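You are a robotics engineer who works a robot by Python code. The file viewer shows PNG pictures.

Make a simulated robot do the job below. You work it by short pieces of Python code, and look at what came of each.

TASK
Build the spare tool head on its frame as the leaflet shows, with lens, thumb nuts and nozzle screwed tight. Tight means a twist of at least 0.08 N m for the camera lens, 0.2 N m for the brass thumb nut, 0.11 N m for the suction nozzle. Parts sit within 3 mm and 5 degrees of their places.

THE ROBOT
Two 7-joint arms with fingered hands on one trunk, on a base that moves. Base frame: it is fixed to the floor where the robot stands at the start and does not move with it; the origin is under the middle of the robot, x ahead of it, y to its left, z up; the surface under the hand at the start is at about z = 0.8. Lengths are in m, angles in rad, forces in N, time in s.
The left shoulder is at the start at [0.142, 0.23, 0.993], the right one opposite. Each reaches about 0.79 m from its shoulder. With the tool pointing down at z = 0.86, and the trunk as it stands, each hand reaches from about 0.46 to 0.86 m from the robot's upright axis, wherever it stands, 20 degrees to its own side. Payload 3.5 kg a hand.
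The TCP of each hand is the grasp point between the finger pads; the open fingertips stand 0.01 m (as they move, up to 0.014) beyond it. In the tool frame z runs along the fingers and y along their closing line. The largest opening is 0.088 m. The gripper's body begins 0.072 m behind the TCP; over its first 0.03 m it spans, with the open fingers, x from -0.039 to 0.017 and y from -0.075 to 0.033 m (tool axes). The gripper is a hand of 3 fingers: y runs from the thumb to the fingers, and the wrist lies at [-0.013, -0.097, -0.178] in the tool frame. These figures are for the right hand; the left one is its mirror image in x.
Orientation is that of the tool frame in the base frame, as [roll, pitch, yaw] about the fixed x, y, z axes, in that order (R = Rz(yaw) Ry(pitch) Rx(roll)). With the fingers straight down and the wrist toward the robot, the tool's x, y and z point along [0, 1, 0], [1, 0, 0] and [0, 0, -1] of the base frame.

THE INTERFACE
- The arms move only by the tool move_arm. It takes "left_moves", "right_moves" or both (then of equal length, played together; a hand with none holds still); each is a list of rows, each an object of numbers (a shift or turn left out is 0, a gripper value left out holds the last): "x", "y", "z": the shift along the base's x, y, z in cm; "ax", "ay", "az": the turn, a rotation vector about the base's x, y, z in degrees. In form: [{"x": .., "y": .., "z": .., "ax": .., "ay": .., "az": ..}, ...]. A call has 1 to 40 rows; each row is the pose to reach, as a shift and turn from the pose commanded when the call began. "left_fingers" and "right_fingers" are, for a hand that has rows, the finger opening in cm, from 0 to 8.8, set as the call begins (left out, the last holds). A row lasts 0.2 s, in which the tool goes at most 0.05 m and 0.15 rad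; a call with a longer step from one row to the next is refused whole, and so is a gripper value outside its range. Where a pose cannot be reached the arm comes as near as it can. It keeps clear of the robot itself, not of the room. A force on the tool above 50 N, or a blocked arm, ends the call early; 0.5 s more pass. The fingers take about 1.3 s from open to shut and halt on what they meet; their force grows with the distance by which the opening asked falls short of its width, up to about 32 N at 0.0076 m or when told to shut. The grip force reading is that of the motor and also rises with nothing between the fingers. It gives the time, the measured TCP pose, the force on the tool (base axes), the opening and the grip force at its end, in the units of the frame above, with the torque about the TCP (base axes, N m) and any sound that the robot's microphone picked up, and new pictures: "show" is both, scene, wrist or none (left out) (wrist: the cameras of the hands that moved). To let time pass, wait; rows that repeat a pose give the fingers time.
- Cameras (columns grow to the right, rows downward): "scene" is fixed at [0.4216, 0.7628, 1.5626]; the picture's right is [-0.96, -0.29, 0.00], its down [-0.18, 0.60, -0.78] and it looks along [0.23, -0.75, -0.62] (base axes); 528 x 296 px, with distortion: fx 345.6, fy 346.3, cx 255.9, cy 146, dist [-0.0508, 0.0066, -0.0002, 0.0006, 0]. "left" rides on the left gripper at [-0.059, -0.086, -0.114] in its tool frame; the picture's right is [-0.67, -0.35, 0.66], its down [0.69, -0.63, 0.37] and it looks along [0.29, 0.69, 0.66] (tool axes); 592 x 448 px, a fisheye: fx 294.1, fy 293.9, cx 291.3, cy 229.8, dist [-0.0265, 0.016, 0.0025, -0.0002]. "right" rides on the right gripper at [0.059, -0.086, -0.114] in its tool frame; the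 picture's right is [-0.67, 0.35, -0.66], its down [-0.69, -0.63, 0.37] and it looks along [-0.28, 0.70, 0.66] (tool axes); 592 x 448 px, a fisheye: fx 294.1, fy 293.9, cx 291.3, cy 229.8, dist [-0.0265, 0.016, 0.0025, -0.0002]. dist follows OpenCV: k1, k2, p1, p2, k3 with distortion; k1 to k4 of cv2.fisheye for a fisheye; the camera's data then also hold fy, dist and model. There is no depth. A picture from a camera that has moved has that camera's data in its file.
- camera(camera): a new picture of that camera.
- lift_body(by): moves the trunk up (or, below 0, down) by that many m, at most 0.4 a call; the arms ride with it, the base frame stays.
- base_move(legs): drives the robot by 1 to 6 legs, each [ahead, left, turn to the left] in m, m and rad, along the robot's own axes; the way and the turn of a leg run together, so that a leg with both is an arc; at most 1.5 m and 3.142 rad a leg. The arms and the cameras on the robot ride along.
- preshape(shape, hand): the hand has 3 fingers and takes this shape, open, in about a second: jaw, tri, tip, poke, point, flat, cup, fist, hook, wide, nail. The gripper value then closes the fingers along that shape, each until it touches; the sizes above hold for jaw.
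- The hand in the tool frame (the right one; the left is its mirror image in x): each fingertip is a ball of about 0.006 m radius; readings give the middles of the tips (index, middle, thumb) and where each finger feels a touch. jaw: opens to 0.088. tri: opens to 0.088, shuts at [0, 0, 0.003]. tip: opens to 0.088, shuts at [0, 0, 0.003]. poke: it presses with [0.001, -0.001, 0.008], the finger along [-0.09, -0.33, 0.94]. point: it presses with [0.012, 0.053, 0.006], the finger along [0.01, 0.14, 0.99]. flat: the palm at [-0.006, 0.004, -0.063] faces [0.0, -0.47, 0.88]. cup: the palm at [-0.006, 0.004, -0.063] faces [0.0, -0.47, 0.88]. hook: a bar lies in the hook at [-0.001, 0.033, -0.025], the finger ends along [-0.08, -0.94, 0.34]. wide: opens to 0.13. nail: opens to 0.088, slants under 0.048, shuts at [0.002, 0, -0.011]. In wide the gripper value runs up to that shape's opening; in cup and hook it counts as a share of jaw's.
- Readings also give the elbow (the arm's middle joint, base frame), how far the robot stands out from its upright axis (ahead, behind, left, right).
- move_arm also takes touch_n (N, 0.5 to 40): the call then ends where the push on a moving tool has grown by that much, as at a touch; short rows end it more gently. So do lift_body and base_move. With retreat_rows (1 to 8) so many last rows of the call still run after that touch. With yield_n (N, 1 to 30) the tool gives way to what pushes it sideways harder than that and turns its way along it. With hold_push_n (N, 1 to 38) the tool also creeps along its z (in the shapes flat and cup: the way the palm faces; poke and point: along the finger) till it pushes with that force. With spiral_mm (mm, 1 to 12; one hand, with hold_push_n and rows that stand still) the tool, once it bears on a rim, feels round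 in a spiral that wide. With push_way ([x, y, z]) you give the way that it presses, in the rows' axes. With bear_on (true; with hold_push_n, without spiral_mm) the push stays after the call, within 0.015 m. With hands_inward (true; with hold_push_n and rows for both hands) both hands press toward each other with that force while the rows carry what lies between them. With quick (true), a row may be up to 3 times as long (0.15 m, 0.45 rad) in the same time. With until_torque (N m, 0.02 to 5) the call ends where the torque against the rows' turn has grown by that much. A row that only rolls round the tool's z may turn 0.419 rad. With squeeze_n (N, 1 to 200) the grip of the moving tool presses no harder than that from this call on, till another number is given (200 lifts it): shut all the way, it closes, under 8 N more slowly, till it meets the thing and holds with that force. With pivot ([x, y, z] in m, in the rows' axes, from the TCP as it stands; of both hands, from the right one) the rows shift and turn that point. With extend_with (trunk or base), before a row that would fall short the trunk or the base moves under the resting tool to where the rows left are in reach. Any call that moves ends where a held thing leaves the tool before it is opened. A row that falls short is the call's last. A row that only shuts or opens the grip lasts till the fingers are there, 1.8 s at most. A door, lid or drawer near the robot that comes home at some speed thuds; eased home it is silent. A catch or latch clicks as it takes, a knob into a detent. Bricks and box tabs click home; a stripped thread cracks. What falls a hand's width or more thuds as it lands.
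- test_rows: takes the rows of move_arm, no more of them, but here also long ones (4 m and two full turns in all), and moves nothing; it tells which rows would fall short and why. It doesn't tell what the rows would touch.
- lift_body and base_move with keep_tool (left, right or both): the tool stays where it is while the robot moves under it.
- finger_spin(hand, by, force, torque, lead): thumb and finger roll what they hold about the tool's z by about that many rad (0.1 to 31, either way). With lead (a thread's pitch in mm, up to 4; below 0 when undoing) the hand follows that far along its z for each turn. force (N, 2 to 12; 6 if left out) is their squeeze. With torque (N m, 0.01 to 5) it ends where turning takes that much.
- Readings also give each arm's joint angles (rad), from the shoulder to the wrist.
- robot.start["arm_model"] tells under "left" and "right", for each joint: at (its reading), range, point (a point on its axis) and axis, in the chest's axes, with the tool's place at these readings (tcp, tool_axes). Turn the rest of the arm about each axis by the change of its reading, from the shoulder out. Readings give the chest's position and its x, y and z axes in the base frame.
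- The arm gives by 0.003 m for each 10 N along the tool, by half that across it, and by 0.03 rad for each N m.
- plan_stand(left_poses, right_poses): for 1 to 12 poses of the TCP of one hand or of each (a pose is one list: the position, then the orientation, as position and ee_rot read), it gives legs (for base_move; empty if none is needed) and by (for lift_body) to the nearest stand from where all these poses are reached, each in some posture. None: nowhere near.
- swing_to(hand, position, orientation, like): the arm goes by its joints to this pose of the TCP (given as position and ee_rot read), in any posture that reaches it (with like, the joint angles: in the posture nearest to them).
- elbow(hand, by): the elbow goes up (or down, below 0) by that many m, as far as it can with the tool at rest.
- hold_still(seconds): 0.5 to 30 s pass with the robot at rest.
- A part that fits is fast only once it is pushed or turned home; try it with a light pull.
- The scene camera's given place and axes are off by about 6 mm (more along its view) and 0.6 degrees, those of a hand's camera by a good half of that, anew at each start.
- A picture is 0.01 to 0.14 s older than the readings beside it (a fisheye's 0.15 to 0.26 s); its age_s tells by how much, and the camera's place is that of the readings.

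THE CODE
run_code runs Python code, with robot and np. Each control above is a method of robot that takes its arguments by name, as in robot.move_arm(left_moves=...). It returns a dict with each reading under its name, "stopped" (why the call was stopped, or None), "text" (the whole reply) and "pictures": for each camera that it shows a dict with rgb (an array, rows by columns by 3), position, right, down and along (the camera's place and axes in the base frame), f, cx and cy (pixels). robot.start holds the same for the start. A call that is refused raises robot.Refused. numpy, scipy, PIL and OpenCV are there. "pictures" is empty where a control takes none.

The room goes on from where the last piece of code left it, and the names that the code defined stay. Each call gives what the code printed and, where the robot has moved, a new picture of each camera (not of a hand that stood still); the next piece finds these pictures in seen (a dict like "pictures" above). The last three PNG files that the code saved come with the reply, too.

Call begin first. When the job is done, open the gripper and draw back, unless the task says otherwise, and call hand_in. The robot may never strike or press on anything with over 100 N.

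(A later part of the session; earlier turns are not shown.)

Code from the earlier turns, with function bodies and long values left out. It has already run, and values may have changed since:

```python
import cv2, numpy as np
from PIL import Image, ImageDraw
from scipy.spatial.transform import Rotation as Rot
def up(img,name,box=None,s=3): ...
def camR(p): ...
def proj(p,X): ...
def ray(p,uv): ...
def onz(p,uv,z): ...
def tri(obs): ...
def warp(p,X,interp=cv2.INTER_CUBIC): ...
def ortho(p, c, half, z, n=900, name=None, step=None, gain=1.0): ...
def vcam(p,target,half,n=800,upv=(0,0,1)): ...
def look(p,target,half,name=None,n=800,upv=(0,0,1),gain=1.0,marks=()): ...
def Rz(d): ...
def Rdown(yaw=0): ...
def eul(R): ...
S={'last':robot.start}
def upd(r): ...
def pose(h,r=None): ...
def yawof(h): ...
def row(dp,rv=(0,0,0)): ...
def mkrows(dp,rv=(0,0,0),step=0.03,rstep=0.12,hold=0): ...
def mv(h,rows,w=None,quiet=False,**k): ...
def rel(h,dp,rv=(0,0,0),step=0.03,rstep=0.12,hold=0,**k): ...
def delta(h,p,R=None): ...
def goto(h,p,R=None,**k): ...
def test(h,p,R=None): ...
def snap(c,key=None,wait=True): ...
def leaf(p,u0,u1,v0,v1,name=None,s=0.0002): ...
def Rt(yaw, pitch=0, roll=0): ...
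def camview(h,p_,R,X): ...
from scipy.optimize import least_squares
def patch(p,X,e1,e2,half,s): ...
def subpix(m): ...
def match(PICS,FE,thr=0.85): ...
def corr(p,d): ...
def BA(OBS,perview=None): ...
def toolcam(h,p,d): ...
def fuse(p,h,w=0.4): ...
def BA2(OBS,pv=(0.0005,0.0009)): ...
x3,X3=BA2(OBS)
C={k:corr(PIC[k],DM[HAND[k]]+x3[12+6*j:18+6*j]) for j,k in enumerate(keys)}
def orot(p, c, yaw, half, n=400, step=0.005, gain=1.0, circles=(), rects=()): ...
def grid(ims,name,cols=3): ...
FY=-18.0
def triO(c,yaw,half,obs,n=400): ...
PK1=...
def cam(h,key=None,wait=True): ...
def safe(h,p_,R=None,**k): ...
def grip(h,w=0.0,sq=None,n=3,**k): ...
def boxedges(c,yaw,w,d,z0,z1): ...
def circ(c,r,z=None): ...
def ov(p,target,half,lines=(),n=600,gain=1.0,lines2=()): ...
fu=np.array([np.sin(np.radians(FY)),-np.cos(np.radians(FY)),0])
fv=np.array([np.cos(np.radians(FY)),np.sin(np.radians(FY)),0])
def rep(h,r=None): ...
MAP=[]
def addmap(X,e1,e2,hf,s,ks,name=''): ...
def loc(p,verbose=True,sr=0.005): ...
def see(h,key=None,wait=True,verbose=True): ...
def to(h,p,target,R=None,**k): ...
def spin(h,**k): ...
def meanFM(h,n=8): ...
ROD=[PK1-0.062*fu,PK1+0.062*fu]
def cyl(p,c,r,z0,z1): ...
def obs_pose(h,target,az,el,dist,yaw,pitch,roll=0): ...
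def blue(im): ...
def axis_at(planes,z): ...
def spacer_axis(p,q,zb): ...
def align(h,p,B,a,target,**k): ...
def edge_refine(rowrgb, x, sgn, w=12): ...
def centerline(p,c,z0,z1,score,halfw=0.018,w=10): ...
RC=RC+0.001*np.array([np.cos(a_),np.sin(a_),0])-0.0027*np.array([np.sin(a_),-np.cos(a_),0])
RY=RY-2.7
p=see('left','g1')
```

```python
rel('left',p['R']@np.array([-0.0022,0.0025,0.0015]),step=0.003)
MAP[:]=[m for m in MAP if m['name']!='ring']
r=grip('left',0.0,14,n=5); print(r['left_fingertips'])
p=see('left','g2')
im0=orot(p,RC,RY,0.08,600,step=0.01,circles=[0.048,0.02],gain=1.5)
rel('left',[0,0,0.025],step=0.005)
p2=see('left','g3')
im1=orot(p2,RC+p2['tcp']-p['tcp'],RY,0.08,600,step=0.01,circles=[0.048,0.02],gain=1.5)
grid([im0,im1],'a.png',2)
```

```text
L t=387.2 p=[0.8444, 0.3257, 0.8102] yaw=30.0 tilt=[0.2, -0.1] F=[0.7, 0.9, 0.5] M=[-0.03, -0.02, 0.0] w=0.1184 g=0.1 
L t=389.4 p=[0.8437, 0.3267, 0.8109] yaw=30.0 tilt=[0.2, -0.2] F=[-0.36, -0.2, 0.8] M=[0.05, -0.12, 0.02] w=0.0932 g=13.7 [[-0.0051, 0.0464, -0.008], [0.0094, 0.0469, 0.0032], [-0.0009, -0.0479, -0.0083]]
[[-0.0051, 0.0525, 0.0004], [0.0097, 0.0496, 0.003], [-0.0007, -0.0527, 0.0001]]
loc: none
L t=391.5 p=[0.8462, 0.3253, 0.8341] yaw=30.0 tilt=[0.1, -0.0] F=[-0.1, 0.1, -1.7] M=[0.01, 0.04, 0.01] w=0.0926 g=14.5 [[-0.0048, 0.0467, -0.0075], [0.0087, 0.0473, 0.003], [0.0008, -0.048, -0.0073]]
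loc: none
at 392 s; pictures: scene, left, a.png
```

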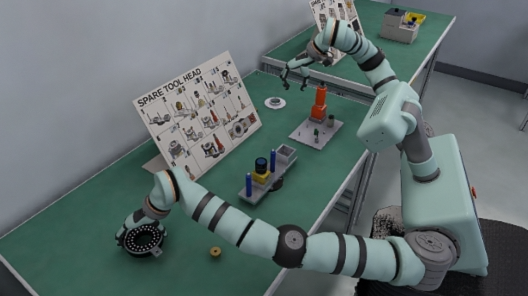

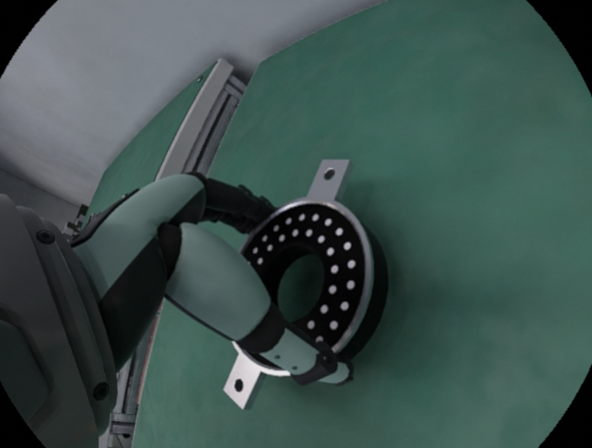

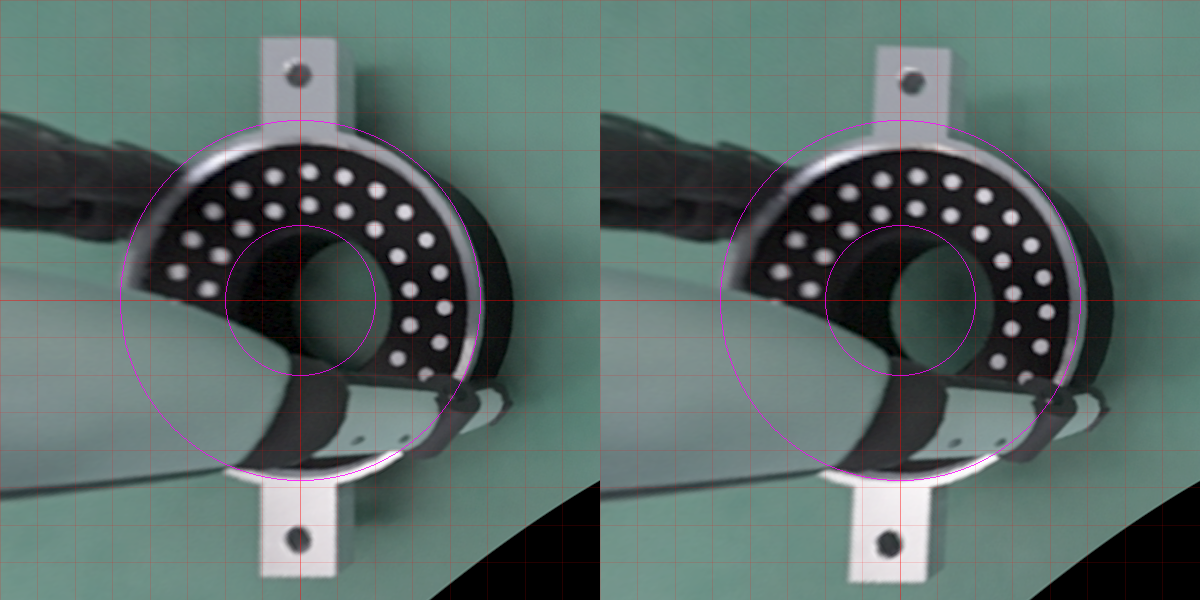

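```python
def ledmodel(ro,ri):
    a=np.radians(np.arange(24)*15.); b=np.radians(np.arange(18)*20.)
    return np.r_[np.c_[ro*np.cos(a),ro*np.sin(a),0*a],np.c_[ri*np.cos(b),ri*np.sin(b),0*b]]
def leds(p):
    g=p['rgb'].astype(np.float32).mean(-1); gs=cv2.GaussianBlur(g,(0,0),0.7)
    th=cv2.morphologyEx(gs,cv2.MORPH_TOPHAT,cv2.getStructuringElement(cv2.MORPH_ELLIPSE,(13,13)))
    n,lab,st,ce=cv2.connectedComponentsWithStats((th>55).astype(np.uint8))
    out=[]
    for i in range(1,n):
        x,y,w,h_,ar=st[i]
        if 6<=ar<=110 and max(w,h_)<=13 and ar>0.5*w*h_:
            m=cv2.dilate((lab==i).astype(np.uint8),np.ones((3,3),np.uint8))>0
            ys,xs=np.nonzero(m); wt=np.clip(th[m]-15,0,None); out.append([(xs*wt).sum()/wt.sum(),(ys*wt).sum()/wt.sum()])
    return np.array(out)
def ringfit(ps,x0,free_r=False,M=None):
    D=[leds(p) for p in ps]; x=np.array(x0,float)
    def pts(x):
        m=ledmodel(x[6],x[7]) if free_r else LED
        return Rot.from_rotvec(x[3:6]).apply(m)+x[:3]
    for gate in (5,4,2,1.2):
        A=[]
        for p,d in zip(ps,D):
            u=proj(p,pts(x)); dist=np.linalg.norm(u[:,None]-d[None],axis=2); j=dist.argmin(1); k=dist.min(1)<gate
            A.append((k,d[j[k]]))
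        f=lambda x:np.concatenate([(proj(p,pts(x)[k])-d).ravel() for p,(k,d) in zip(ps,A)])
        s=least_squares(f,x,loss='soft_l1',f_scale=0.2,x_scale=1e-3); x=s.x
    R=Rot.from_rotvec(x[3:6]).as_matrix()
    print('ring n=%s rms=%.2f c=%s yaw=%.2f tilt=%s'%([k.sum() for k,d in A],np.sqrt(np.mean(s.fun**2)),np.round(x[:3],4),np.degrees(np.arctan2(R[1,0],R[0,0])),np.round(np.degrees(R[:2,2]),2)),x[6:])
    return x
x=ringfit([C['g0'],C['g1']],[*RC[:2],0.816,0,0,np.radians(RY),0.036,0.0273],True)
LED=ledmodel(0.036,0.036*x[7]/x[6])
for k in ('g0','g1','g2'): xx=ringfit([C[k]],x[:6])
x0=xx.copy(); x0[:3]+=C['g3']['tcp']-C['g2']['tcp']
xr=ringfit([C['g3']],x0)
upd(robot.hold_still(seconds=2)); rep('left')
p=see('left','g4'); xr=ringfit([p],xr); print(p['R'].T@(xr[:3]-p['tcp']))
```

```text
ring n=[np.int64(37), np.int64(33)] rms=0.15 c=[0.8446 0.3266 0.814 ] yaw=-26.22 tilt=[-0.31  0.09] [0.0372876  0.02821598]
ring n=[np.int64(37)] rms=0.04 c=[0.8433 0.3234 0.8186] yaw=-26.23 tilt=[-0.21  0.01] []
ring n=[np.int64(33)] rms=0.17 c=[0.8426 0.3229 0.8181] yaw=-26.14 tilt=[-0.26  0.15] []
ring n=[np.int64(25)] rms=0.11 c=[0.8415 0.3239 0.8179] yaw=-26.04 tilt=[-0.11 -0.08] []
ring n=[np.int64(25)] rms=0.17 c=[0.8436 0.3244 0.8404] yaw=-27.02 tilt=[ 1.06 -1.72] []
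L t=394.0 p=[0.8462, 0.3254, 0.8341] yaw=30.1 tilt=[0.1, -0.1] F=[-0.13, 0.09, -1.94] M=[-0.04, 0.01, 0.0] w=0.0926 g=14.0 [[-0.0048, 0.0469, -0.0069], [0.0088, 0.0458, 0.0042], [-0.001, -0.0489, -0.0073]]
loc: none
ring n=[np.int64(24)] rms=0.05 c=[0.8434 0.3239 0.84  ] yaw=-26.58 tilt=[0.19 0.29] []
[ 0.00031015 -0.00285518 -0.00557242]
at 394 s; pictures: scene
```

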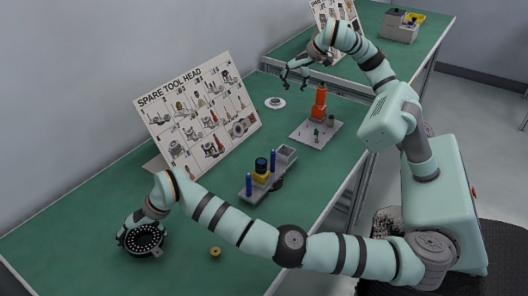

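```python
x=ringfit([C[k] for k in ('g0','g1','e12','e8','l3','d7')],[*RC[:2],0.816,0,0,np.radians(RY),0.037,0.028],True)
LED=ledmodel(x[6],x[7]); ZL=x[2]
for i in range(4):
    p=see('left','g4',verbose=False); xr=ringfit([p],xr); print(np.round(p['R'].T@(xr[:3]-p['tcp']),4))
def ringlines(x):
    R=Rot.from_rotvec(x[3:6]).as_matrix(); dz=0.818-ZL
    L=[circ([s*0.062,0,dz],0.00325) for s in(-1,1)]+[np.array([[s*0.048,0.01,dz],[s*0.072,0.01,dz],[s*0.072,-0.01,dz],[s*0.048,-0.01,dz]]) for s in(-1,1)]
    return [l@R.T+x[:3] for l in L]
grid([ov(p,xr[:3],0.085,ringlines(xr),900)],'a.png',1)
```

```text
ring n=[np.int64(37), np.int64(33), np.int64(26), np.int64(38), np.int64(42), np.int64(27)] rms=0.17 c=[0.8441 0.3255 0.8153] yaw=-26.19 tilt=[-0.2  -0.03] [0.03690652 0.02793191]
ring n=[np.int64(24)] rms=0.04 c=[0.8444 0.3263 0.8373] yaw=-26.61 tilt=[0.2  0.24] []
[ 0.0019 -0.0008 -0.0029]
ring n=[np.int64(24)] rms=0.04 c=[0.8445 0.3262 0.8373] yaw=-26.62 tilt=[0.2  0.24] []
[ 0.0019 -0.0008 -0.0029]
ring n=[np.int64(24)] rms=0.04 c=[0.8444 0.3263 0.8373] yaw=-26.61 tilt=[0.2  0.24] []
[ 0.0019 -0.0008 -0.0029]
ring n=[np.int64(24)] rms=0.05 c=[0.8445 0.3263 0.8372] yaw=-26.55 tilt=[0.28 0.14] []
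[ 0.0019 -0.0007 -0.0028]
at 397 s; pictures: scene, a.png
```

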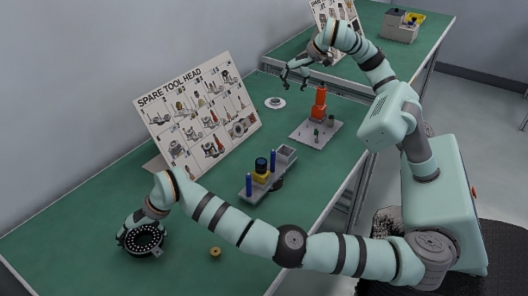

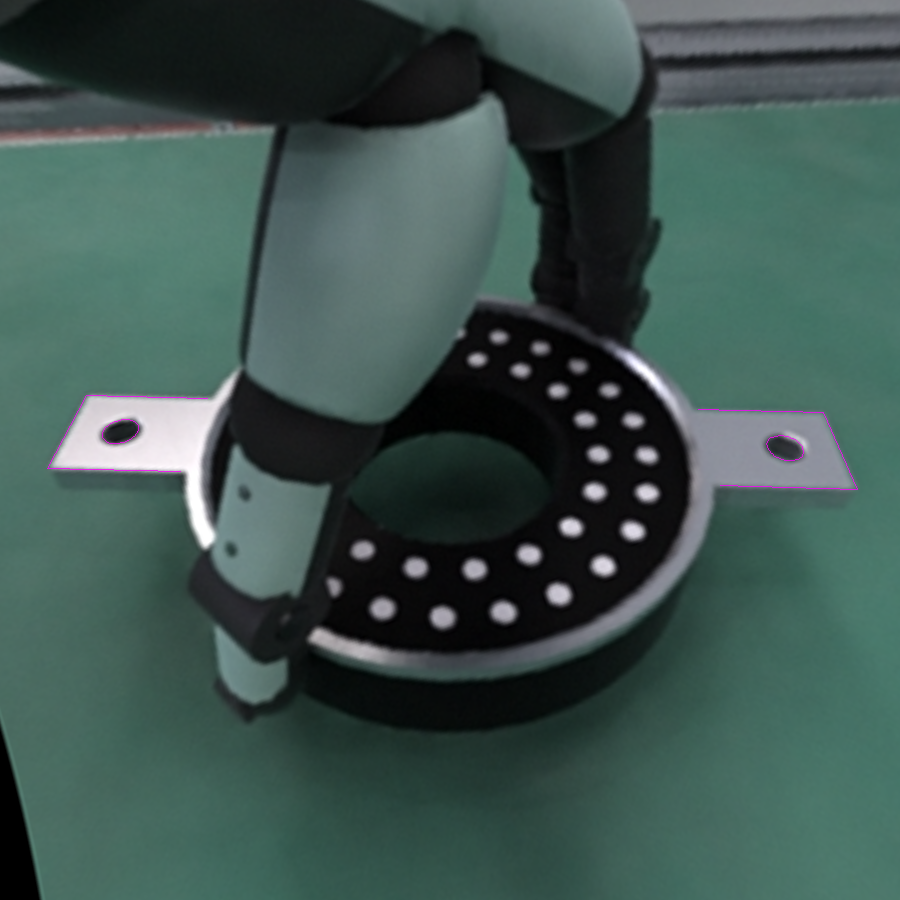

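```python
def track(p,pold,x):
    # predict ring pose from hand motion
    dR=p['R']@pold['R'].T; y=x.copy(); y[:3]=p['tcp']+dR@(x[:3]-pold['tcp']); y[3:6]=Rot.from_matrix(dR@Rot.from_rotvec(x[3:6]).as_matrix()).as_rotvec()
    return ringfit([p],y)
pold=p
safe('left',[0.79,0.31,0.90],Rt(20),step=0.008,rstep=0.05)
safe('left',[0.74,0.25,0.96],Rt(0),step=0.01,rstep=0.05)
p=see('left','g5'); xr=track(p,pold,xr); pold=p; print(np.round(p['R'].T@(xr[:3]-p['tcp']),4))
safe('left',[PK1[0],PK1[1],0.96],Rt(-51.5),step=0.01,rstep=0.05)
upd(robot.hold_still(seconds=1))
p=see('left','g6'); xr=track(p,pold,xr); pold=p; print(np.round(p['R'].T@(xr[:3]-p['tcp']),4))
q=see('right','g6r',wait=False)
RL=lambda x:cyl(x,ROD[0],0.0025,0.906,0.9195)+cyl(x,ROD[1],0.0025,0.906,0.9195)
grid([ov(x,PK1+[0,0,0.085],0.09,ringlines(xr),600,lines2=RL(x)) for x in (p,q)],'a.png',2)
```

```text
L t=399.9 p=[0.7878, 0.3099, 0.9004] yaw=20.1 tilt=[0.4, -0.0] F=[-0.3, 0.7, -1.5] M=[-0.03, -0.02, 0.0] w=0.0898 g=14.3 [[-0.0008, 0.0474, 0.008], [0.0089, 0.0482, 0.0027], [0.0001, -0.0468, -0.0043]]
L t=402.4 p=[0.7375, 0.2512, 0.961] yaw=0.1 tilt=[-0.3, 0.3] F=[-1.3, 0.5, -1.8] M=[-0.02, 0.02, 0.0] w=0.0814 g=13.8 [[-0.0027, 0.0491, 0.0068], [0.009, 0.0489, 0.0025], [-0.0002, -0.0463, -0.0041]]
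loc n=6 rms=0.04 shift=[ 0.8 -0.4  0.5] sd=0.32 tcp=[0.7384 0.2501 0.9606]
ring n=[np.int64(4)] rms=0.29 c=[0.7384 0.2512 0.9622] yaw=-56.23 tilt=[-0.21  8.91] []
[ 0.001  -0.     -0.0016]
L t=407.7 p=[0.6412, 0.0782, 0.9583] yaw=-42.6 tilt=[0.0, -0.1] F=[-0.3, 0.0, -0.4] M=[-0.01, 0.02, 0.02] w=0.0326 g=14.1  stopped in row 22 (left hand): the held thing left the tool; the commanded pose is now the measured one
loc n=21 rms=0.06 shift=[0.3 0.1 0.6] sd=0.32 tcp=[0.6409 0.078  0.9598]
ring n=[np.int64(3)] rms=0.00 c=[0.6332 0.0772 0.9623] yaw=-99.91 tilt=[13.89 -2.56] []
[-0.0058 -0.0052 -0.0026]
loc n=25 rms=0.07 shift=[-1.1  0.3 -0.7] sd=0.29 tcp=[ 0.5788 -0.1995  1.029 ]
at 409 s; pictures: scene, left, a.png
```

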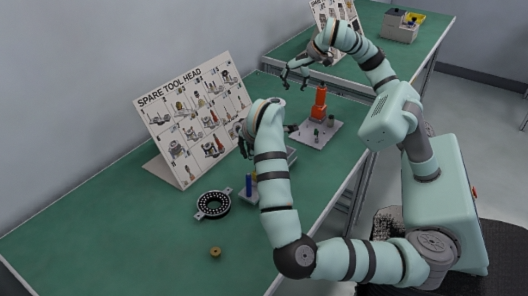

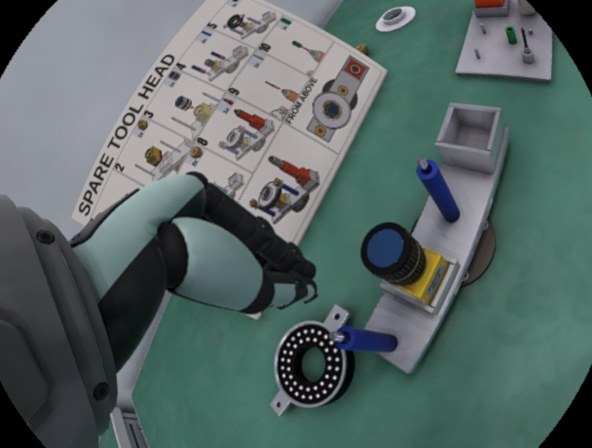

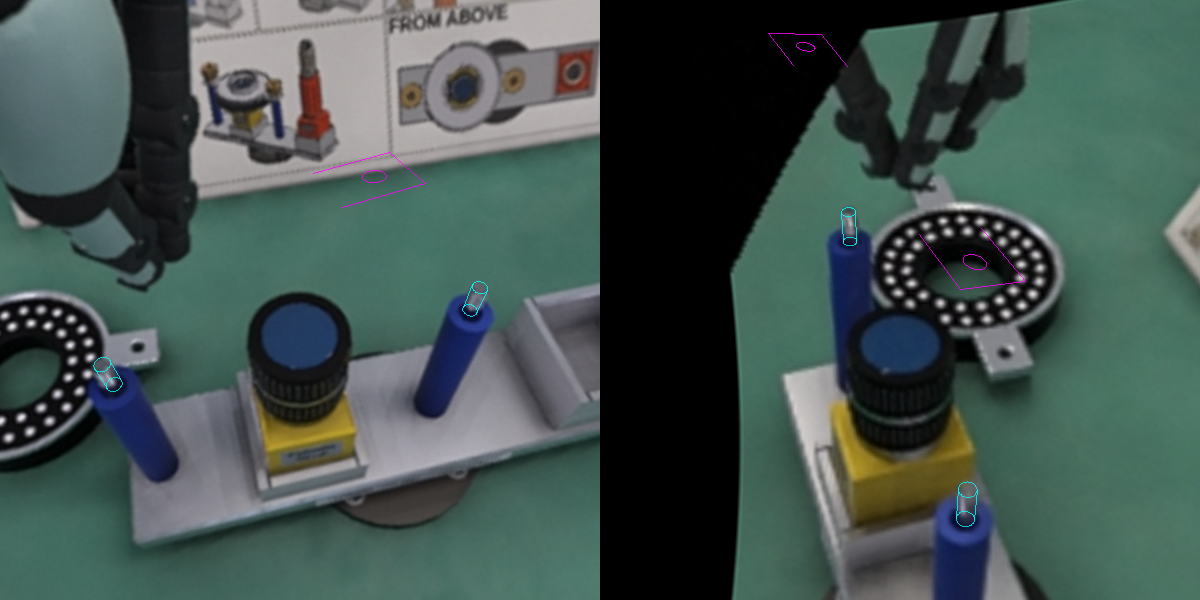

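```python
print(S['last']['text'][-400:])
X_=onz(C['g6'],(314,363),0.8153); t1=onz(C['g6'],(339,315),0.818); t2=onz(C['g6'],(281,405),0.818); print(X_,t1,t2)
xr=ringfit([C['g6'],C['g6r']],[*(0.5*(t1+t2))[:2],0.8153,0,0,np.arctan2(*(t1-t2)[[1,0]])])
grid([ov(C['g5'],C['g5']['tcp'],0.085,[],600),ov(C['g6'],xr[:3],0.085,ringlines(xr),600)],'a.png',2)
```

```text
0027], [0.0005, -0.0242, 0.002]]
right_joint angles: [2.667, 1.367, -1.269, 1.717, 2.393, -2.138, 1.682]
right_elbow: [0.3525, -0.4263, 1.0569]
trunk travel left (down, up): [-0.007, 0.447]
robot x, y, heading: [-0.0001, -0.0026, 0.0]
stands out: [0.681, 0.25, 0.425, 0.491]
chest position: [0.1264, -0.001, 0.8916]
chest axes: [[0.8643, 0.0002, -0.503], [0.0, 1.0, 0.0003], [0.503, -0.0003, 0.8643]]
[0.71976129 0.1431524  0.8153    ] [0.70305992 0.08682828 0.818     ] [0.7451061  0.20379332 0.818     ]
ring n=[np.int64(42), np.int64(31)] rms=0.11 c=[0.7276 0.1465 0.8154] yaw=-110.75 tilt=[-0.19  0.04] []
at 409 s; pictures: a.png
```

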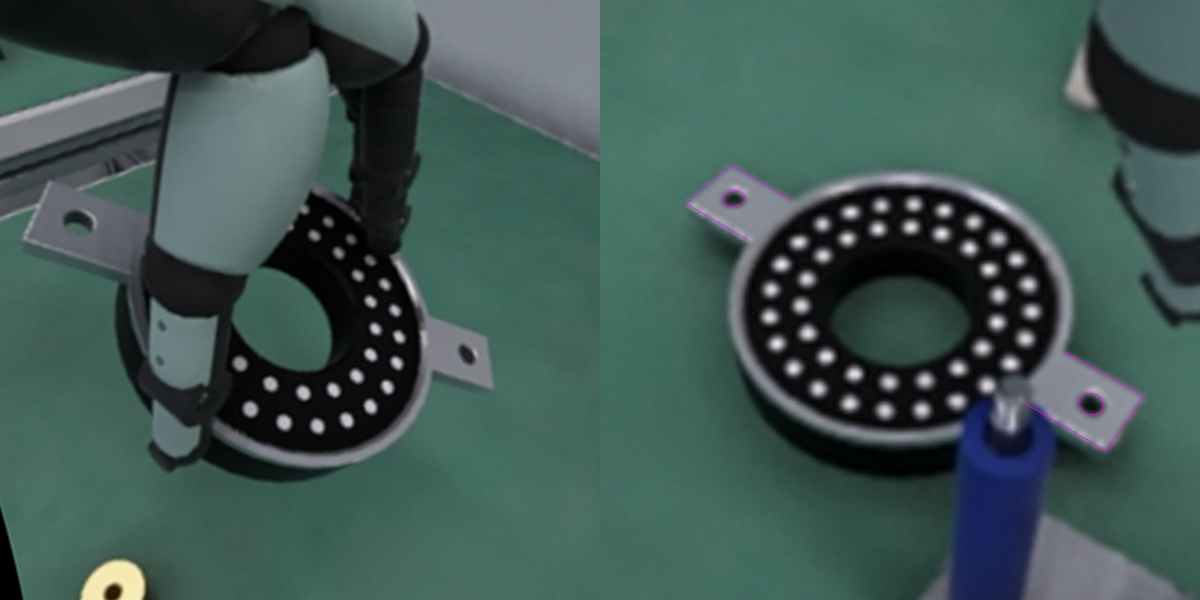

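```python
rel('left',[0,0,0.03],step=0.01,w=0.10,squeeze_n=200)
r=mv('left',[row((0,0,0))]*2,w=0.094); print(r['left_fingertips'])
p=see('left','h0'); q=see('right','h0r',wait=False)
def planeview(q,o,e1,e2,hw,hh,s=0.0002,step=0.005,gain=1.8):
    a=np.arange(-hw,hw,s); b=np.arange(hh[0],hh[1],s)
    im=warp(q,o+a[None,:,None]*e1+b[:,None,None]*e2); im=(255*(im/255.)**(1/gain)).astype(np.uint8)
    I=Image.fromarray(im); D=ImageDraw.Draw(I,'RGBA')
    for t in np.arange(-20,21)*step:
        al=130 if abs(t)<1e-9 else 40
        u=(t+hw)/s; D.line([u,0,u,len(b)],fill=(255,0,0,al)); v=(t-hh[0])/s; D.line([0,v,len(a),v],fill=(255,0,0,al))
    return np.array(I)
Image.fromarray(planeview(q,p['tcp'],p['R'][:,1],p['R'][:,2],0.085,(-0.09,0.02),0.00015)).save('a.png')
```

```text
L t=410.5 p=[0.642, 0.0784, 0.9901] yaw=-42.6 tilt=[0.0, -0.1] F=[0.0, -1.4, -0.4] M=[-0.06, 0.05, 0.04] w=0.0982 g=0.0 
L t=412.2 p=[0.642, 0.0789, 0.9882] yaw=-42.6 tilt=[0.0, -0.1] F=[0.01, -0.01, -0.03] M=[-0.03, 0.02, 0.0] w=0.0932 g=0.0 
[[-0.0056, 0.0522, 0.0009], [0.0094, 0.0529, 0.0009], [-0.0005, -0.0542, 0.0002]]
loc n=22 rms=0.07 shift=[-0.2  0.3  0.9] sd=0.29 tcp=[0.6418 0.0797 0.9896]
loc n=25 rms=0.07 shift=[-1.1  0.3 -0.6] sd=0.30 tcp=[ 0.5787 -0.1996  1.0291]
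at 413 s; pictures: scene, left, a.png
```

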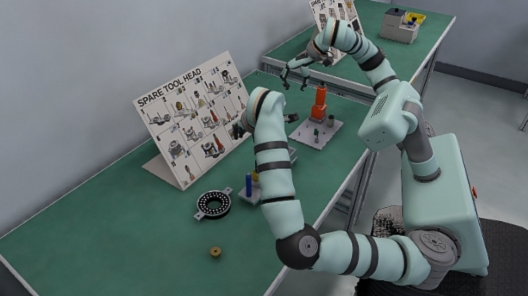

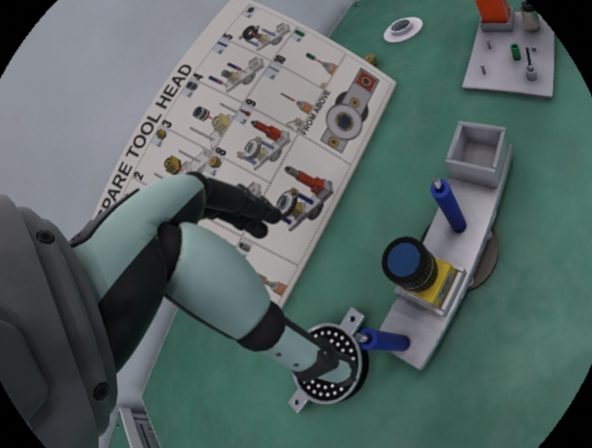

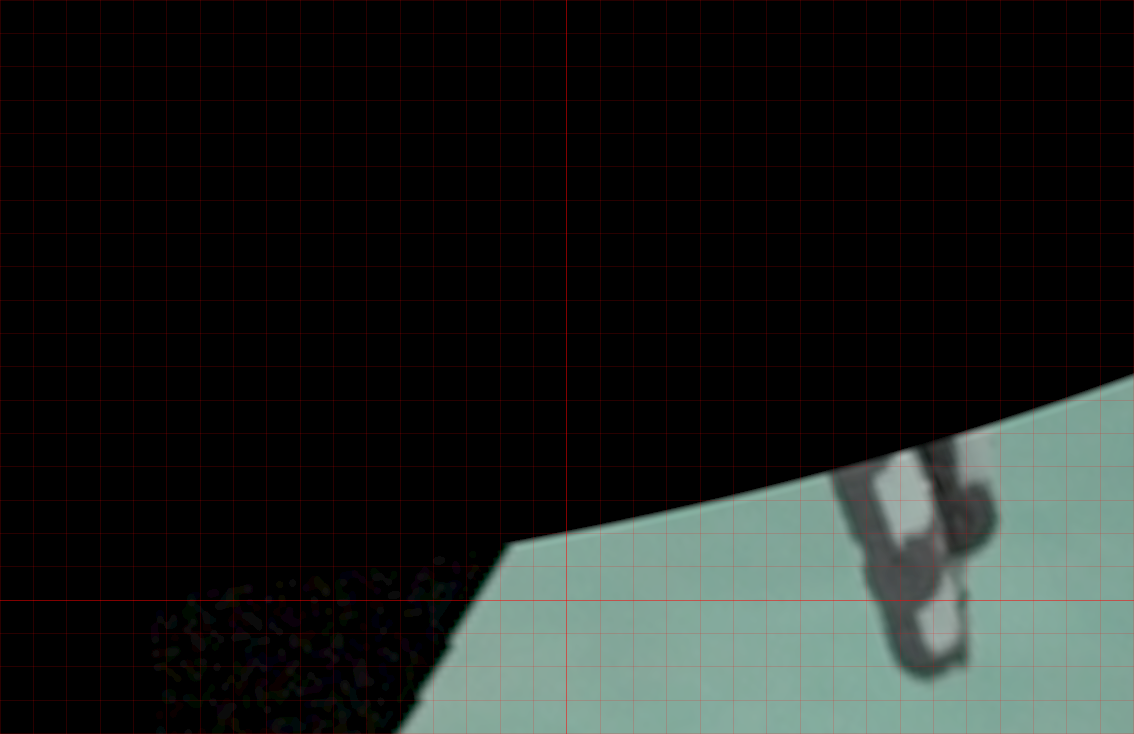

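```python
def FP(u,v,z): return np.array([PK1[0],PK1[1],0])+u*fu+v*fv+np.array([0,0,z])
def UV(X): d=np.array(X)-PK1; return np.round([d@fu,d@fv,X[2]],4)
def rows2(seq,step=0.04,rstep=0.14):
    # seq: list of ((pl,Rl),(pr,Rr)) absolute poses
    cur={h:pose(h) for h in('left','right')}; base=dict(cur); out={'left':[],'right':[]}
    for tgt in seq:
        tg=dict(zip(('left','right'),tgt))
        n=int(max([1]+[np.ceil(np.linalg.norm(tg[h][0]-cur[h][0])/step) for h in tg]+[np.ceil(Rot.from_matrix(tg[h][1]@cur[h][1].T).magnitude()/rstep) for h in tg]))
        for h in tg:
            rv=Rot.from_matrix(tg[h][1]@cur[h][1].T).as_rotvec()
            for i in range(1,n+1):
                P_=cur[h][0]+(tg[h][0]-cur[h][0])*i/n; R_=Rot.from_rotvec(rv*i/n).as_matrix()@cur[h][1]
                out[h].append(row(P_-base[h][0],Rot.from_matrix(R_@base[h][1].T).as_rotvec()))
        cur=tg
    return dict(left_moves=out['left'],right_moves=out['right'])
def two(u,v,z,roll=20): return ((FP(u-0.062,v,z),Rt(FY,0,-roll)),(FP(u+0.062,v,z),Rt(FY,0,roll)))
print(UV(xr[:3]),UV(X3[31]))
for u in (0,-0.04):
  for roll in (20,28):
    k=rows2([two(u,-0.095,0.96,roll),two(u,-0.095,0.816,roll),two(u,-0.095,0.95,roll),two(0,0,0.95,roll),two(0,0,0.905,roll)])
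    print(u,roll,len(k['left_moves']),[l[:260] for l in robot.test_rows(**k)['text'].split('\n') if 'fingertips' not in l])
```

```text
[-0.1323  0.0725  0.8154] [-0.253  -0.0364  0.8183]
0 20 19 ["right hand would fall short: row 6, 7, 8, 9, 10, 11, 12, 13, 14 (row 6: the arm would meet the robot's body; short by 0.007 m and 0.017 rad; another posture of the arm reaches the last pose; with extend_with the robot looks for a place from which the rows are "]
0 28 19 ["right hand would fall short: row 6, 7, 8, 9, 10, 11, 12, 13, 14 (row 6: the arm would meet the robot's body; short by 0.021 m and 0.052 rad; another posture of the arm reaches the last pose; with extend_with the robot looks for a place from which the rows are "]
-0.04 20 20 ["right hand would fall short: row 8, 9, 10, 11, 12, 13, 14, 15 (row 8: the arm would meet the robot's body; short by 0.033 m and 0.0 rad; another posture of the arm reaches the last pose; with extend_with the robot looks for a place from which the rows are in r"]
-0.04 28 20 ["right hand would fall short: row 7, 8, 9, 10, 11, 12, 13, 14, 15 (row 7: the arm would meet the robot's body; short by 0.014 m and 0.035 rad; another posture of the arm reaches the last pose; with extend_with the robot looks for a place from which the rows are"]
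at 413 s; pictures: scene
```

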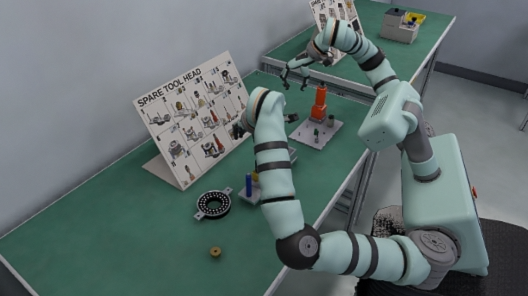

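```python
r=upd(robot.lift_body(by=0.07)); rep('left'); rep('right'); print(r['chest position'],r['trunk travel left (down, up)'])
safe('left',FP(-0.15,-0.02,1.0),Rt(-30))
for u in (0.03,0,-0.04):
  for roll in (20,28):
    k=rows2([two(u,-0.095,0.96,roll),two(u,-0.095,0.816,roll),two(u,-0.095,0.95,roll),two(0,0,0.95,roll),two(0,0,0.905,roll)])
    print(u,roll,len(k['left_moves']),[l[:260] for l in robot.test_rows(**k)['text'].split('\n') if 'fingertips' not in l])
```

```text
L t=414.2 p=[0.643, 0.0792, 1.0576] yaw=-42.7 tilt=[-0.1, 0.1] F=[0.1, -0.1, -0.1] M=[0.0, -0.02, -0.01] w=0.0933 g=0.1 
R t=414.2 p=[0.5801, -0.2006, 1.0953] yaw=-0.2 tilt=[0.3, 0.4] F=[0.0, -0.4, -0.4] M=[0.0, -0.04, 0.01] w=0.0343 g=0.1 
[0.0847, -0.0011, 0.9828] [-0.077, 0.377]
L t=415.7 p=[0.6419, 0.1927, 0.9994] yaw=-30.0 tilt=[0.1, -0.2] F=[0.5, 0.0, 0.4] M=[-0.03, 0.0, 0.02] w=0.0933 g=0.1 
0.03 20 20 ['every row is in reach']
0.03 28 20 ['every row is in reach']
0 20 20 ['every row is in reach']
0 28 20 ['every row is in reach']
-0.04 20 21 ['every row is in reach']
-0.04 28 21 ['every row is in reach']
at 416 s; pictures: scene, right, left
```

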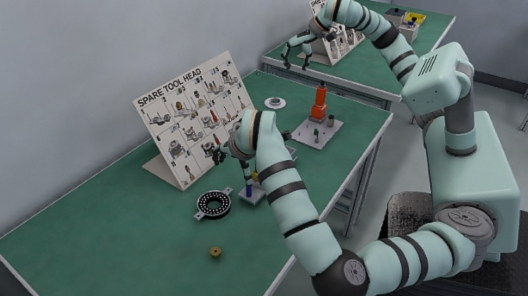

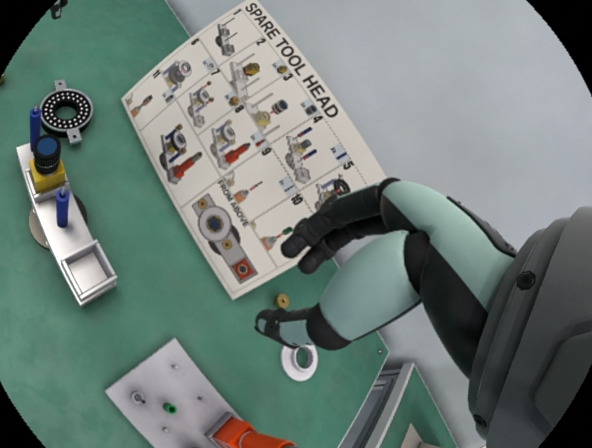

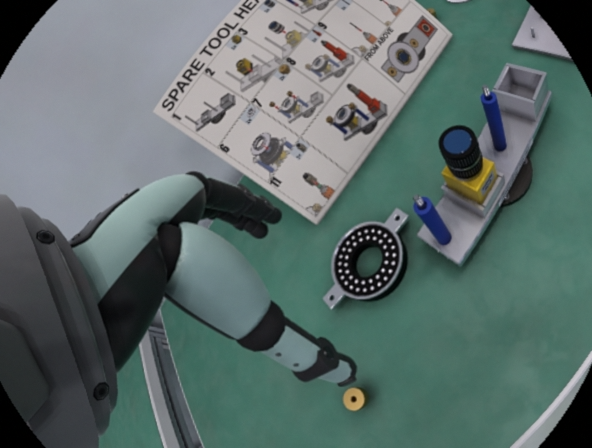

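```python
upd(robot.preshape(shape='tri',hand='left'))
grip('left',0.041,n=1)
p=see('left','h1'); xr=ringfit([p],xr)
dn=np.array([np.cos(np.radians(130)),np.sin(np.radians(130)),0])
G=xr[:3]+0.034*dn
safe('left',[G[0],G[1],0.95],Rt(-50),step=0.02)
safe('left',[G[0],G[1],0.85],Rt(-50),step=0.015)
p=see('left','h2'); xr=ringfit([p],xr); G=xr[:3]+0.034*dn
to('left',p,[G[0],G[1],0.832],Rt(-50),step=0.005)
p=see('left','h3'); xr=ringfit([p],xr); G=xr[:3]+0.034*dn; print(p['R'].T@(xr[:3]-p['tcp']),S['last']['left_fingertips'])
to('left',p,[G[0],G[1],0.8115],Rt(-50),step=0.003,touch_n=3)
p=see('left','h4'); xr=ringfit([p],xr); print(p['R'].T@(xr[:3]-p['tcp']))
grid([ov(p,p['tcp'],0.06,ringlines(xr),700,gain=1.6)],'a.png',1)
```

```text
L t=418.3 p=[0.6419, 0.1926, 0.9995] yaw=-30.1 tilt=[0.1, -0.2] F=[-0.15, 0.11, -0.13] M=[-0.02, 0.01, -0.05] w=0.0397 g=0.1 
loc n=24 rms=0.06 shift=[ 0.1 -0.2 -0.1] sd=0.29 tcp=[0.6429 0.1915 1.0003]
ring n=[np.int64(42)] rms=0.06 c=[0.7272 0.1462 0.8159] yaw=-110.70 tilt=[-0.25  0.03] []
L t=420.2 p=[0.7054, 0.171, 0.9524] yaw=-50.0 tilt=[-0.1, 0.2] F=[-0.1, -0.2, 1.0] M=[-0.01, 0.02, -0.01] w=0.0404 g=0.1 
L t=421.9 p=[0.7068, 0.1723, 0.8488] yaw=-49.8 tilt=[-0.0, -0.4] F=[-0.1, 0.8, -0.1] M=[0.0, -0.02, 0.02] w=0.0404 g=0.0 
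loc n=15 rms=0.04 shift=[-0.4 -0.3  1.8] sd=0.29 tcp=[0.7069 0.1719 0.8505]
ring n=[np.int64(38)] rms=0.25 c=[0.7269 0.1464 0.816 ] yaw=-110.70 tilt=[-0.13  0.12] []
L t=423.6 p=[0.7055, 0.1728, 0.831] yaw=-50.3 tilt=[-0.0, 0.1] F=[0.4, -0.2, -0.5] M=[-0.02, -0.01, 0.0] w=0.0404 g=0.0 
loc n=14 rms=0.05 shift=[-0.1 -0.1  1.5] sd=0.27 tcp=[0.7053 0.1734 0.8321]
ring n=[np.int64(30)] rms=0.05 c=[0.7269 0.1466 0.8162] yaw=-110.76 tilt=[-0.05  0.1 ] []
[-0.00036066  0.03448057  0.01590309] [[-0.0066, 0.0259, 0.0031], [0.0081, 0.0264, 0.0028], [0.0002, -0.0264, 0.0021]]
L t=425.8 p=[0.7039, 0.1723, 0.8109] yaw=-50.1 tilt=[0.1, 0.0] F=[-0.3, 0.5, -0.3] M=[0.03, -0.01, 0.01] w=0.0404 g=0.2 
loc n=15 rms=0.12 shift=[ 0.6 -0.6  0.3] sd=0.25 tcp=[0.705  0.1725 0.8112]
ring n=[np.int64(25)] rms=0.13 c=[0.7268 0.1466 0.8161] yaw=-110.70 tilt=[-0.05  0.12] []
[ 2.91685380e-05  3.38185321e-02 -5.04266346e-03]
at 426 s; pictures: scene, left, a.png
```

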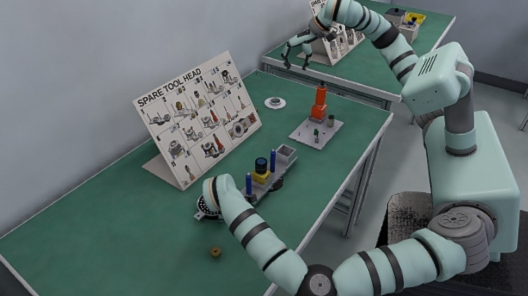

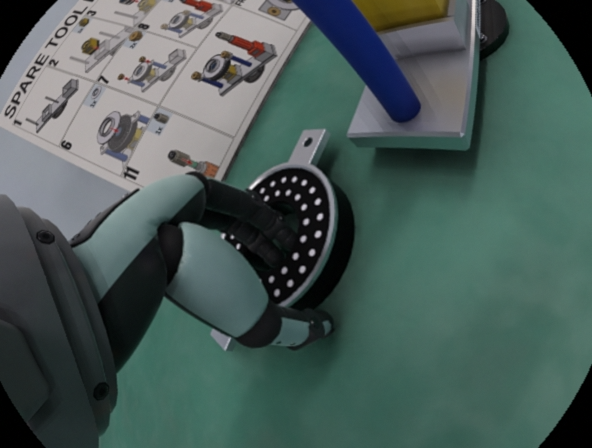

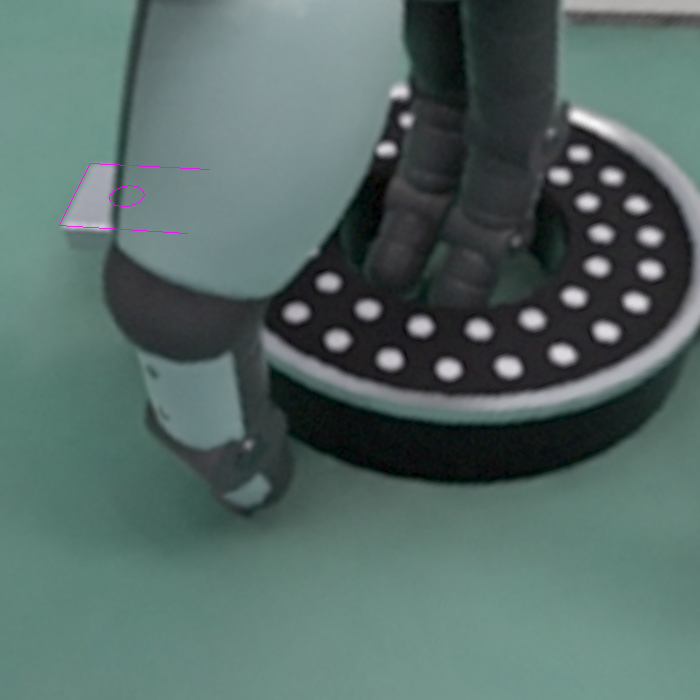

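```python
grip('left',0,15,n=5)
pold=see('left','h5'); xr=ringfit([pold],xr)
rel('left',[0,0,0.006],step=0.002,hold=2)
p=see('left','h6'); xr=track(p,pold,xr); pold=p; print(p['R'].T@(xr[:3]-p['tcp']),UV(xr[:3]))
grid([ov(p,xr[:3],0.085,ringlines(xr),700,gain=1.6)],'a.png',1)
```

```text
L t=428.4 p=[0.7039, 0.1723, 0.811] yaw=-50.1 tilt=[0.1, -0.0] F=[-0.06, -0.04, 0.29] M=[0.02, 0.01, 0.02] w=0.0230 g=13.1 [[-0.0082, 0.0137, 0.0027], [0.0089, 0.0142, 0.0031], [0.0002, -0.0154, 0.0021]]
loc n=15 rms=0.12 shift=[ 0.6 -0.5  0.4] sd=0.25 tcp=[0.705  0.1725 0.8112]
ring n=[np.int64(24)] rms=0.14 c=[0.7268 0.147  0.8159] yaw=-110.59 tilt=[-0.04  0.22] []
L t=430.1 p=[0.704, 0.1718, 0.8156] yaw=-50.1 tilt=[0.2, 0.0] F=[0.08, -0.27, -1.86] M=[0.03, 0.05, 0.0] w=0.0218 g=15.5 [[-0.0084, 0.0142, 0.0035], [0.0087, 0.0145, 0.0042], [-0.0001, -0.0145, 0.0039]]
loc n=14 rms=0.04 shift=[ 0.1  0.8 -0.2] sd=0.27 tcp=[0.7047 0.1723 0.8156]
ring n=[np.int64(24)] rms=0.11 c=[0.727  0.1465 0.8187] yaw=-110.00 tilt=[ 1.78 -1.27] []
[ 0.00048862  0.03403512 -0.00318898] [-0.1321  0.0719  0.8187]
at 431 s; pictures: scene, left, a.png
```

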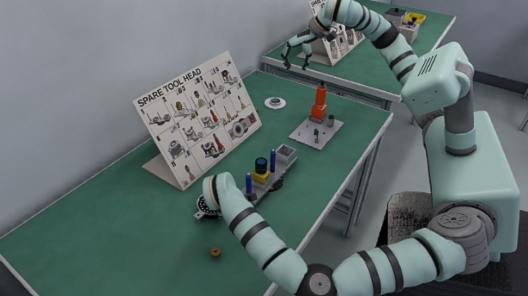

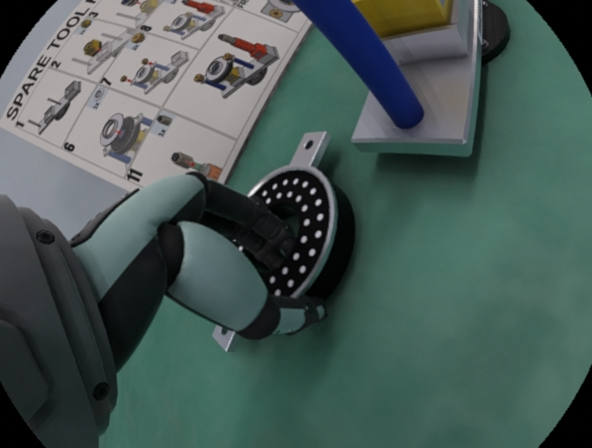

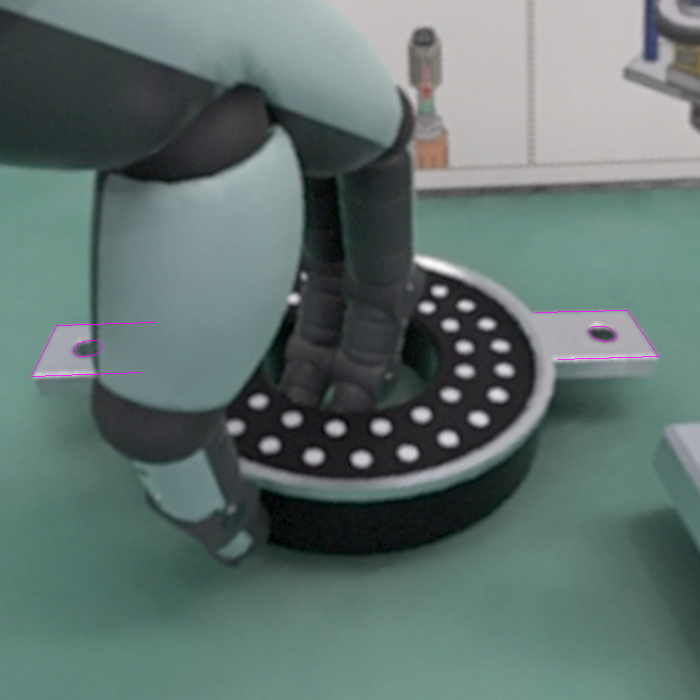

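```python
print('plate corners',UV(onz(C['h6'],(355,143),0.831)),UV(onz(C['h6'],(472,145),0.831)))
def leg(du,dv,dz=0,dyaw=0):
    global p,pold,xr
    r=rel('left',du*fu+dv*fv+[0,0,dz],[0,0,np.radians(dyaw)],step=0.005,touch_n=4)
    p=see('left',verbose=False); xr=track(p,pold,xr); pold=p; print(np.round(p['R'].T@(xr[:3]-p['tcp']),4),UV(xr[:3]))
    if r['stopped']: raise Exception('stopped')
leg(-0.025,0,0.003)
leg(0,-0.045)
grid([ov(p,xr[:3],0.13,ringlines(xr),700,gain=1.6)],'a.png',1)
```

```text
plate corners [-0.0777  0.0243  0.831 ] [-0.0776 -0.0337  0.831 ]
L t=432.8 p=[0.7125, 0.1955, 0.8193] yaw=-50.1 tilt=[0.2, 0.0] F=[0.2, -0.6, -1.2] M=[0.05, 0.08, -0.02] w=0.0218 g=15.0 [[-0.0085, 0.0137, 0.0027], [0.0076, 0.0143, 0.0041], [-0.0007, -0.0142, 0.0027]]
ring n=[np.int64(24)] rms=0.12 c=[0.7344 0.1702 0.8227] yaw=-110.08 tilt=[ 1.85 -1.39] []
[ 0.0005  0.0341 -0.0031] [-0.1569  0.0716  0.8227]
L t=435.6 p=[0.6695, 0.2105, 0.8198] yaw=-50.1 tilt=[0.2, 0.0] F=[0.3, -1.0, -1.5] M=[0.03, 0.04, -0.01] w=0.0214 g=15.1 [[-0.0081, 0.015, 0.0038], [0.0079, 0.0141, 0.004], [-0.0002, -0.0143, 0.0021]]
ring n=[np.int64(24)] rms=0.07 c=[0.6918 0.1838 0.8227] yaw=-110.82 tilt=[ 2.25 -1.95] []
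[ 0.0002  0.0342 -0.0028] [-0.1567  0.0269  0.8227]
at 436 s; pictures: scene, left, a.png
```

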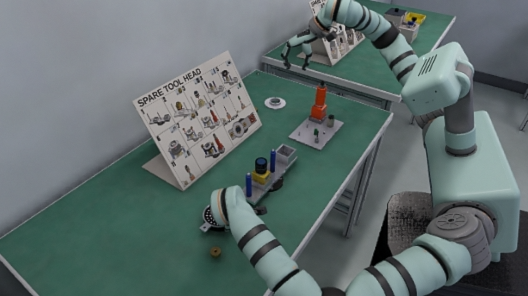

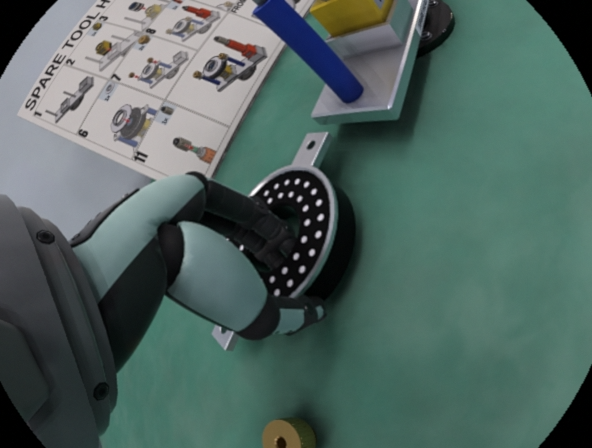

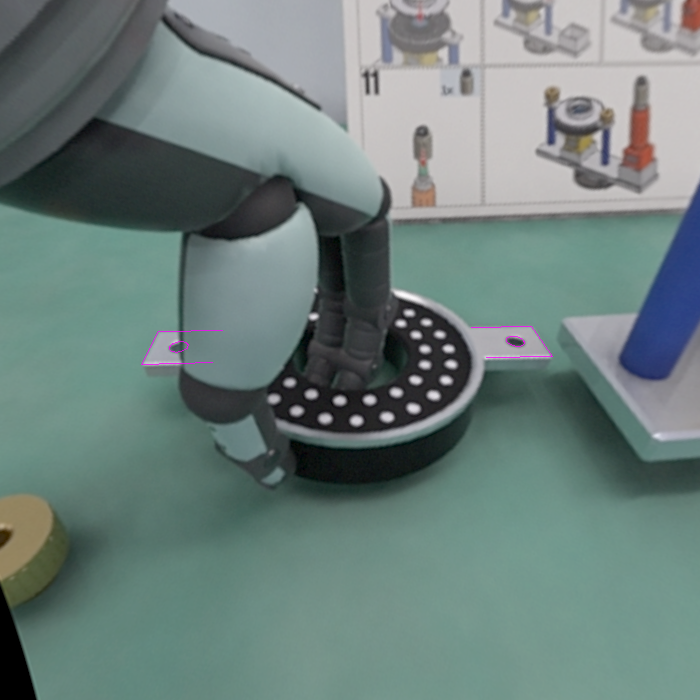

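```python
leg(0,-0.065,0.001)
leg(0,-0.062)
leg(0.07,0,0,1.4)
leg(0.06,0,0,1.4)
r=rel('left',[0,0,-0.014],step=0.002,touch_n=3.5)
grip('left',0.04)
p=see('left','h7'); xr=track(p,pold,xr); pold=p
rel('left',[0,0,0.04],step=0.005)
p=see('left','h8'); xr=ringfit([p],xr); print(UV(xr[:3]))
grid([ov(p,xr[:3],0.13,ringlines(xr),700,gain=1.6)],'a.png',1)
```

```text
L t=439.4 p=[0.6066, 0.2298, 0.8199] yaw=-50.1 tilt=[0.2, 0.0] F=[-0.1, 0.7, -1.7] M=[0.03, 0.07, 0.02] w=0.0214 g=15.3 [[-0.0091, 0.0143, 0.0025], [0.0083, 0.0138, 0.0036], [-0.001, -0.0155, 0.0036]]
ring n=[np.int64(24)] rms=0.06 c=[0.6288 0.2037 0.8236] yaw=-110.67 tilt=[ 2.34 -1.95] []
[-0.0004  0.034  -0.0027] [-0.1561 -0.0392  0.8236]
L t=442.9 p=[0.5469, 0.2487, 0.8215] yaw=-50.1 tilt=[0.2, 0.0] F=[-0.9, -0.7, -0.6] M=[0.05, 0.02, 0.02] w=0.0214 g=15.6 [[-0.0084, 0.013, 0.0032], [0.0078, 0.0137, 0.0042], [-0.0015, -0.0149, 0.0036]]
ring n=[np.int64(24)] rms=0.07 c=[0.5694 0.223  0.8235] yaw=-110.44 tilt=[ 1.83 -2.38] []
[-0.0003  0.0339 -0.0027] [-0.1561 -0.1017  0.8235]
L t=446.6 p=[0.5256, 0.1819, 0.819] yaw=-48.3 tilt=[0.3, -0.2] F=[-0.4, -0.9, -2.2] M=[0.07, 0.04, 0.02] w=0.0217 g=15.2 [[-0.009, 0.0141, 0.0032], [0.0087, 0.0125, 0.004], [-0.0001, -0.015, 0.003]]
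ring n=[np.int64(24)] rms=0.12 c=[0.548  0.1575 0.8236] yaw=-108.24 tilt=[ 1.16 -2.45] []
[ 0.0004  0.0336 -0.0027] [-0.0873 -0.1018  0.8236]
L t=449.9 p=[0.507, 0.1256, 0.8197] yaw=-46.9 tilt=[0.2, 0.2] F=[0.4, 0.3, -2.2] M=[0.08, 0.04, 0.01] w=0.0215 g=15.3 [[-0.0085, 0.013, 0.0032], [0.0077, 0.0129, 0.0034], [0.0011, -0.0154, 0.0028]]
ring n=[np.int64(24)] rms=0.07 c=[0.5303 0.1009 0.8236] yaw=-108.32 tilt=[ 1.4  -2.31] []
[ 0.0001  0.0335 -0.0027] [-0.028  -0.1011  0.8236]
L t=452.4 p=[0.507, 0.1247, 0.8106] yaw=-46.9 tilt=[-0.1, 0.0] F=[0.0, 0.7, 0.2] M=[0.02, -0.05, 0.0] w=0.0216 g=15.1 [[-0.0082, 0.0137, 0.0027], [0.008, 0.0124, 0.0031], [0.0004, -0.0142, 0.0039]] stopped in row 7 (left hand): TOUCH
L t=453.9 p=[0.508, 0.1242, 0.8111] yaw=-46.8 tilt=[-0.0, 0.1] F=[0.23, 0.1, 0.34] M=[0.02, 0.02, 0.0] w=0.0403 g=0.1 
loc n=19 rms=0.04 shift=[-0.2  0.9  0. ] sd=0.36 tcp=[0.5081 0.1253 0.8105]
ring n=[np.int64(25)] rms=0.10 c=[0.5307 0.1017 0.8157] yaw=-107.27 tilt=[-0.09  0.15] []
L t=456.9 p=[0.5096, 0.1253, 0.8509] yaw=-46.9 tilt=[-0.1, 0.0] F=[-0.2, -0.3, 0.2] M=[0.0, -0.05, -0.01] w=0.0403 g=0.0 
loc n=22 rms=0.04 shift=[-0.4  0.9  0.3] sd=0.37 tcp=[0.5097 0.1263 0.8513]
ring n=[np.int64(38)] rms=0.23 c=[0.5306 0.1018 0.816 ] yaw=-107.27 tilt=[-0.11  0.15] []
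[-0.0289 -0.1011  0.816 ]
at 457 s; pictures: scene, left, a.png
```

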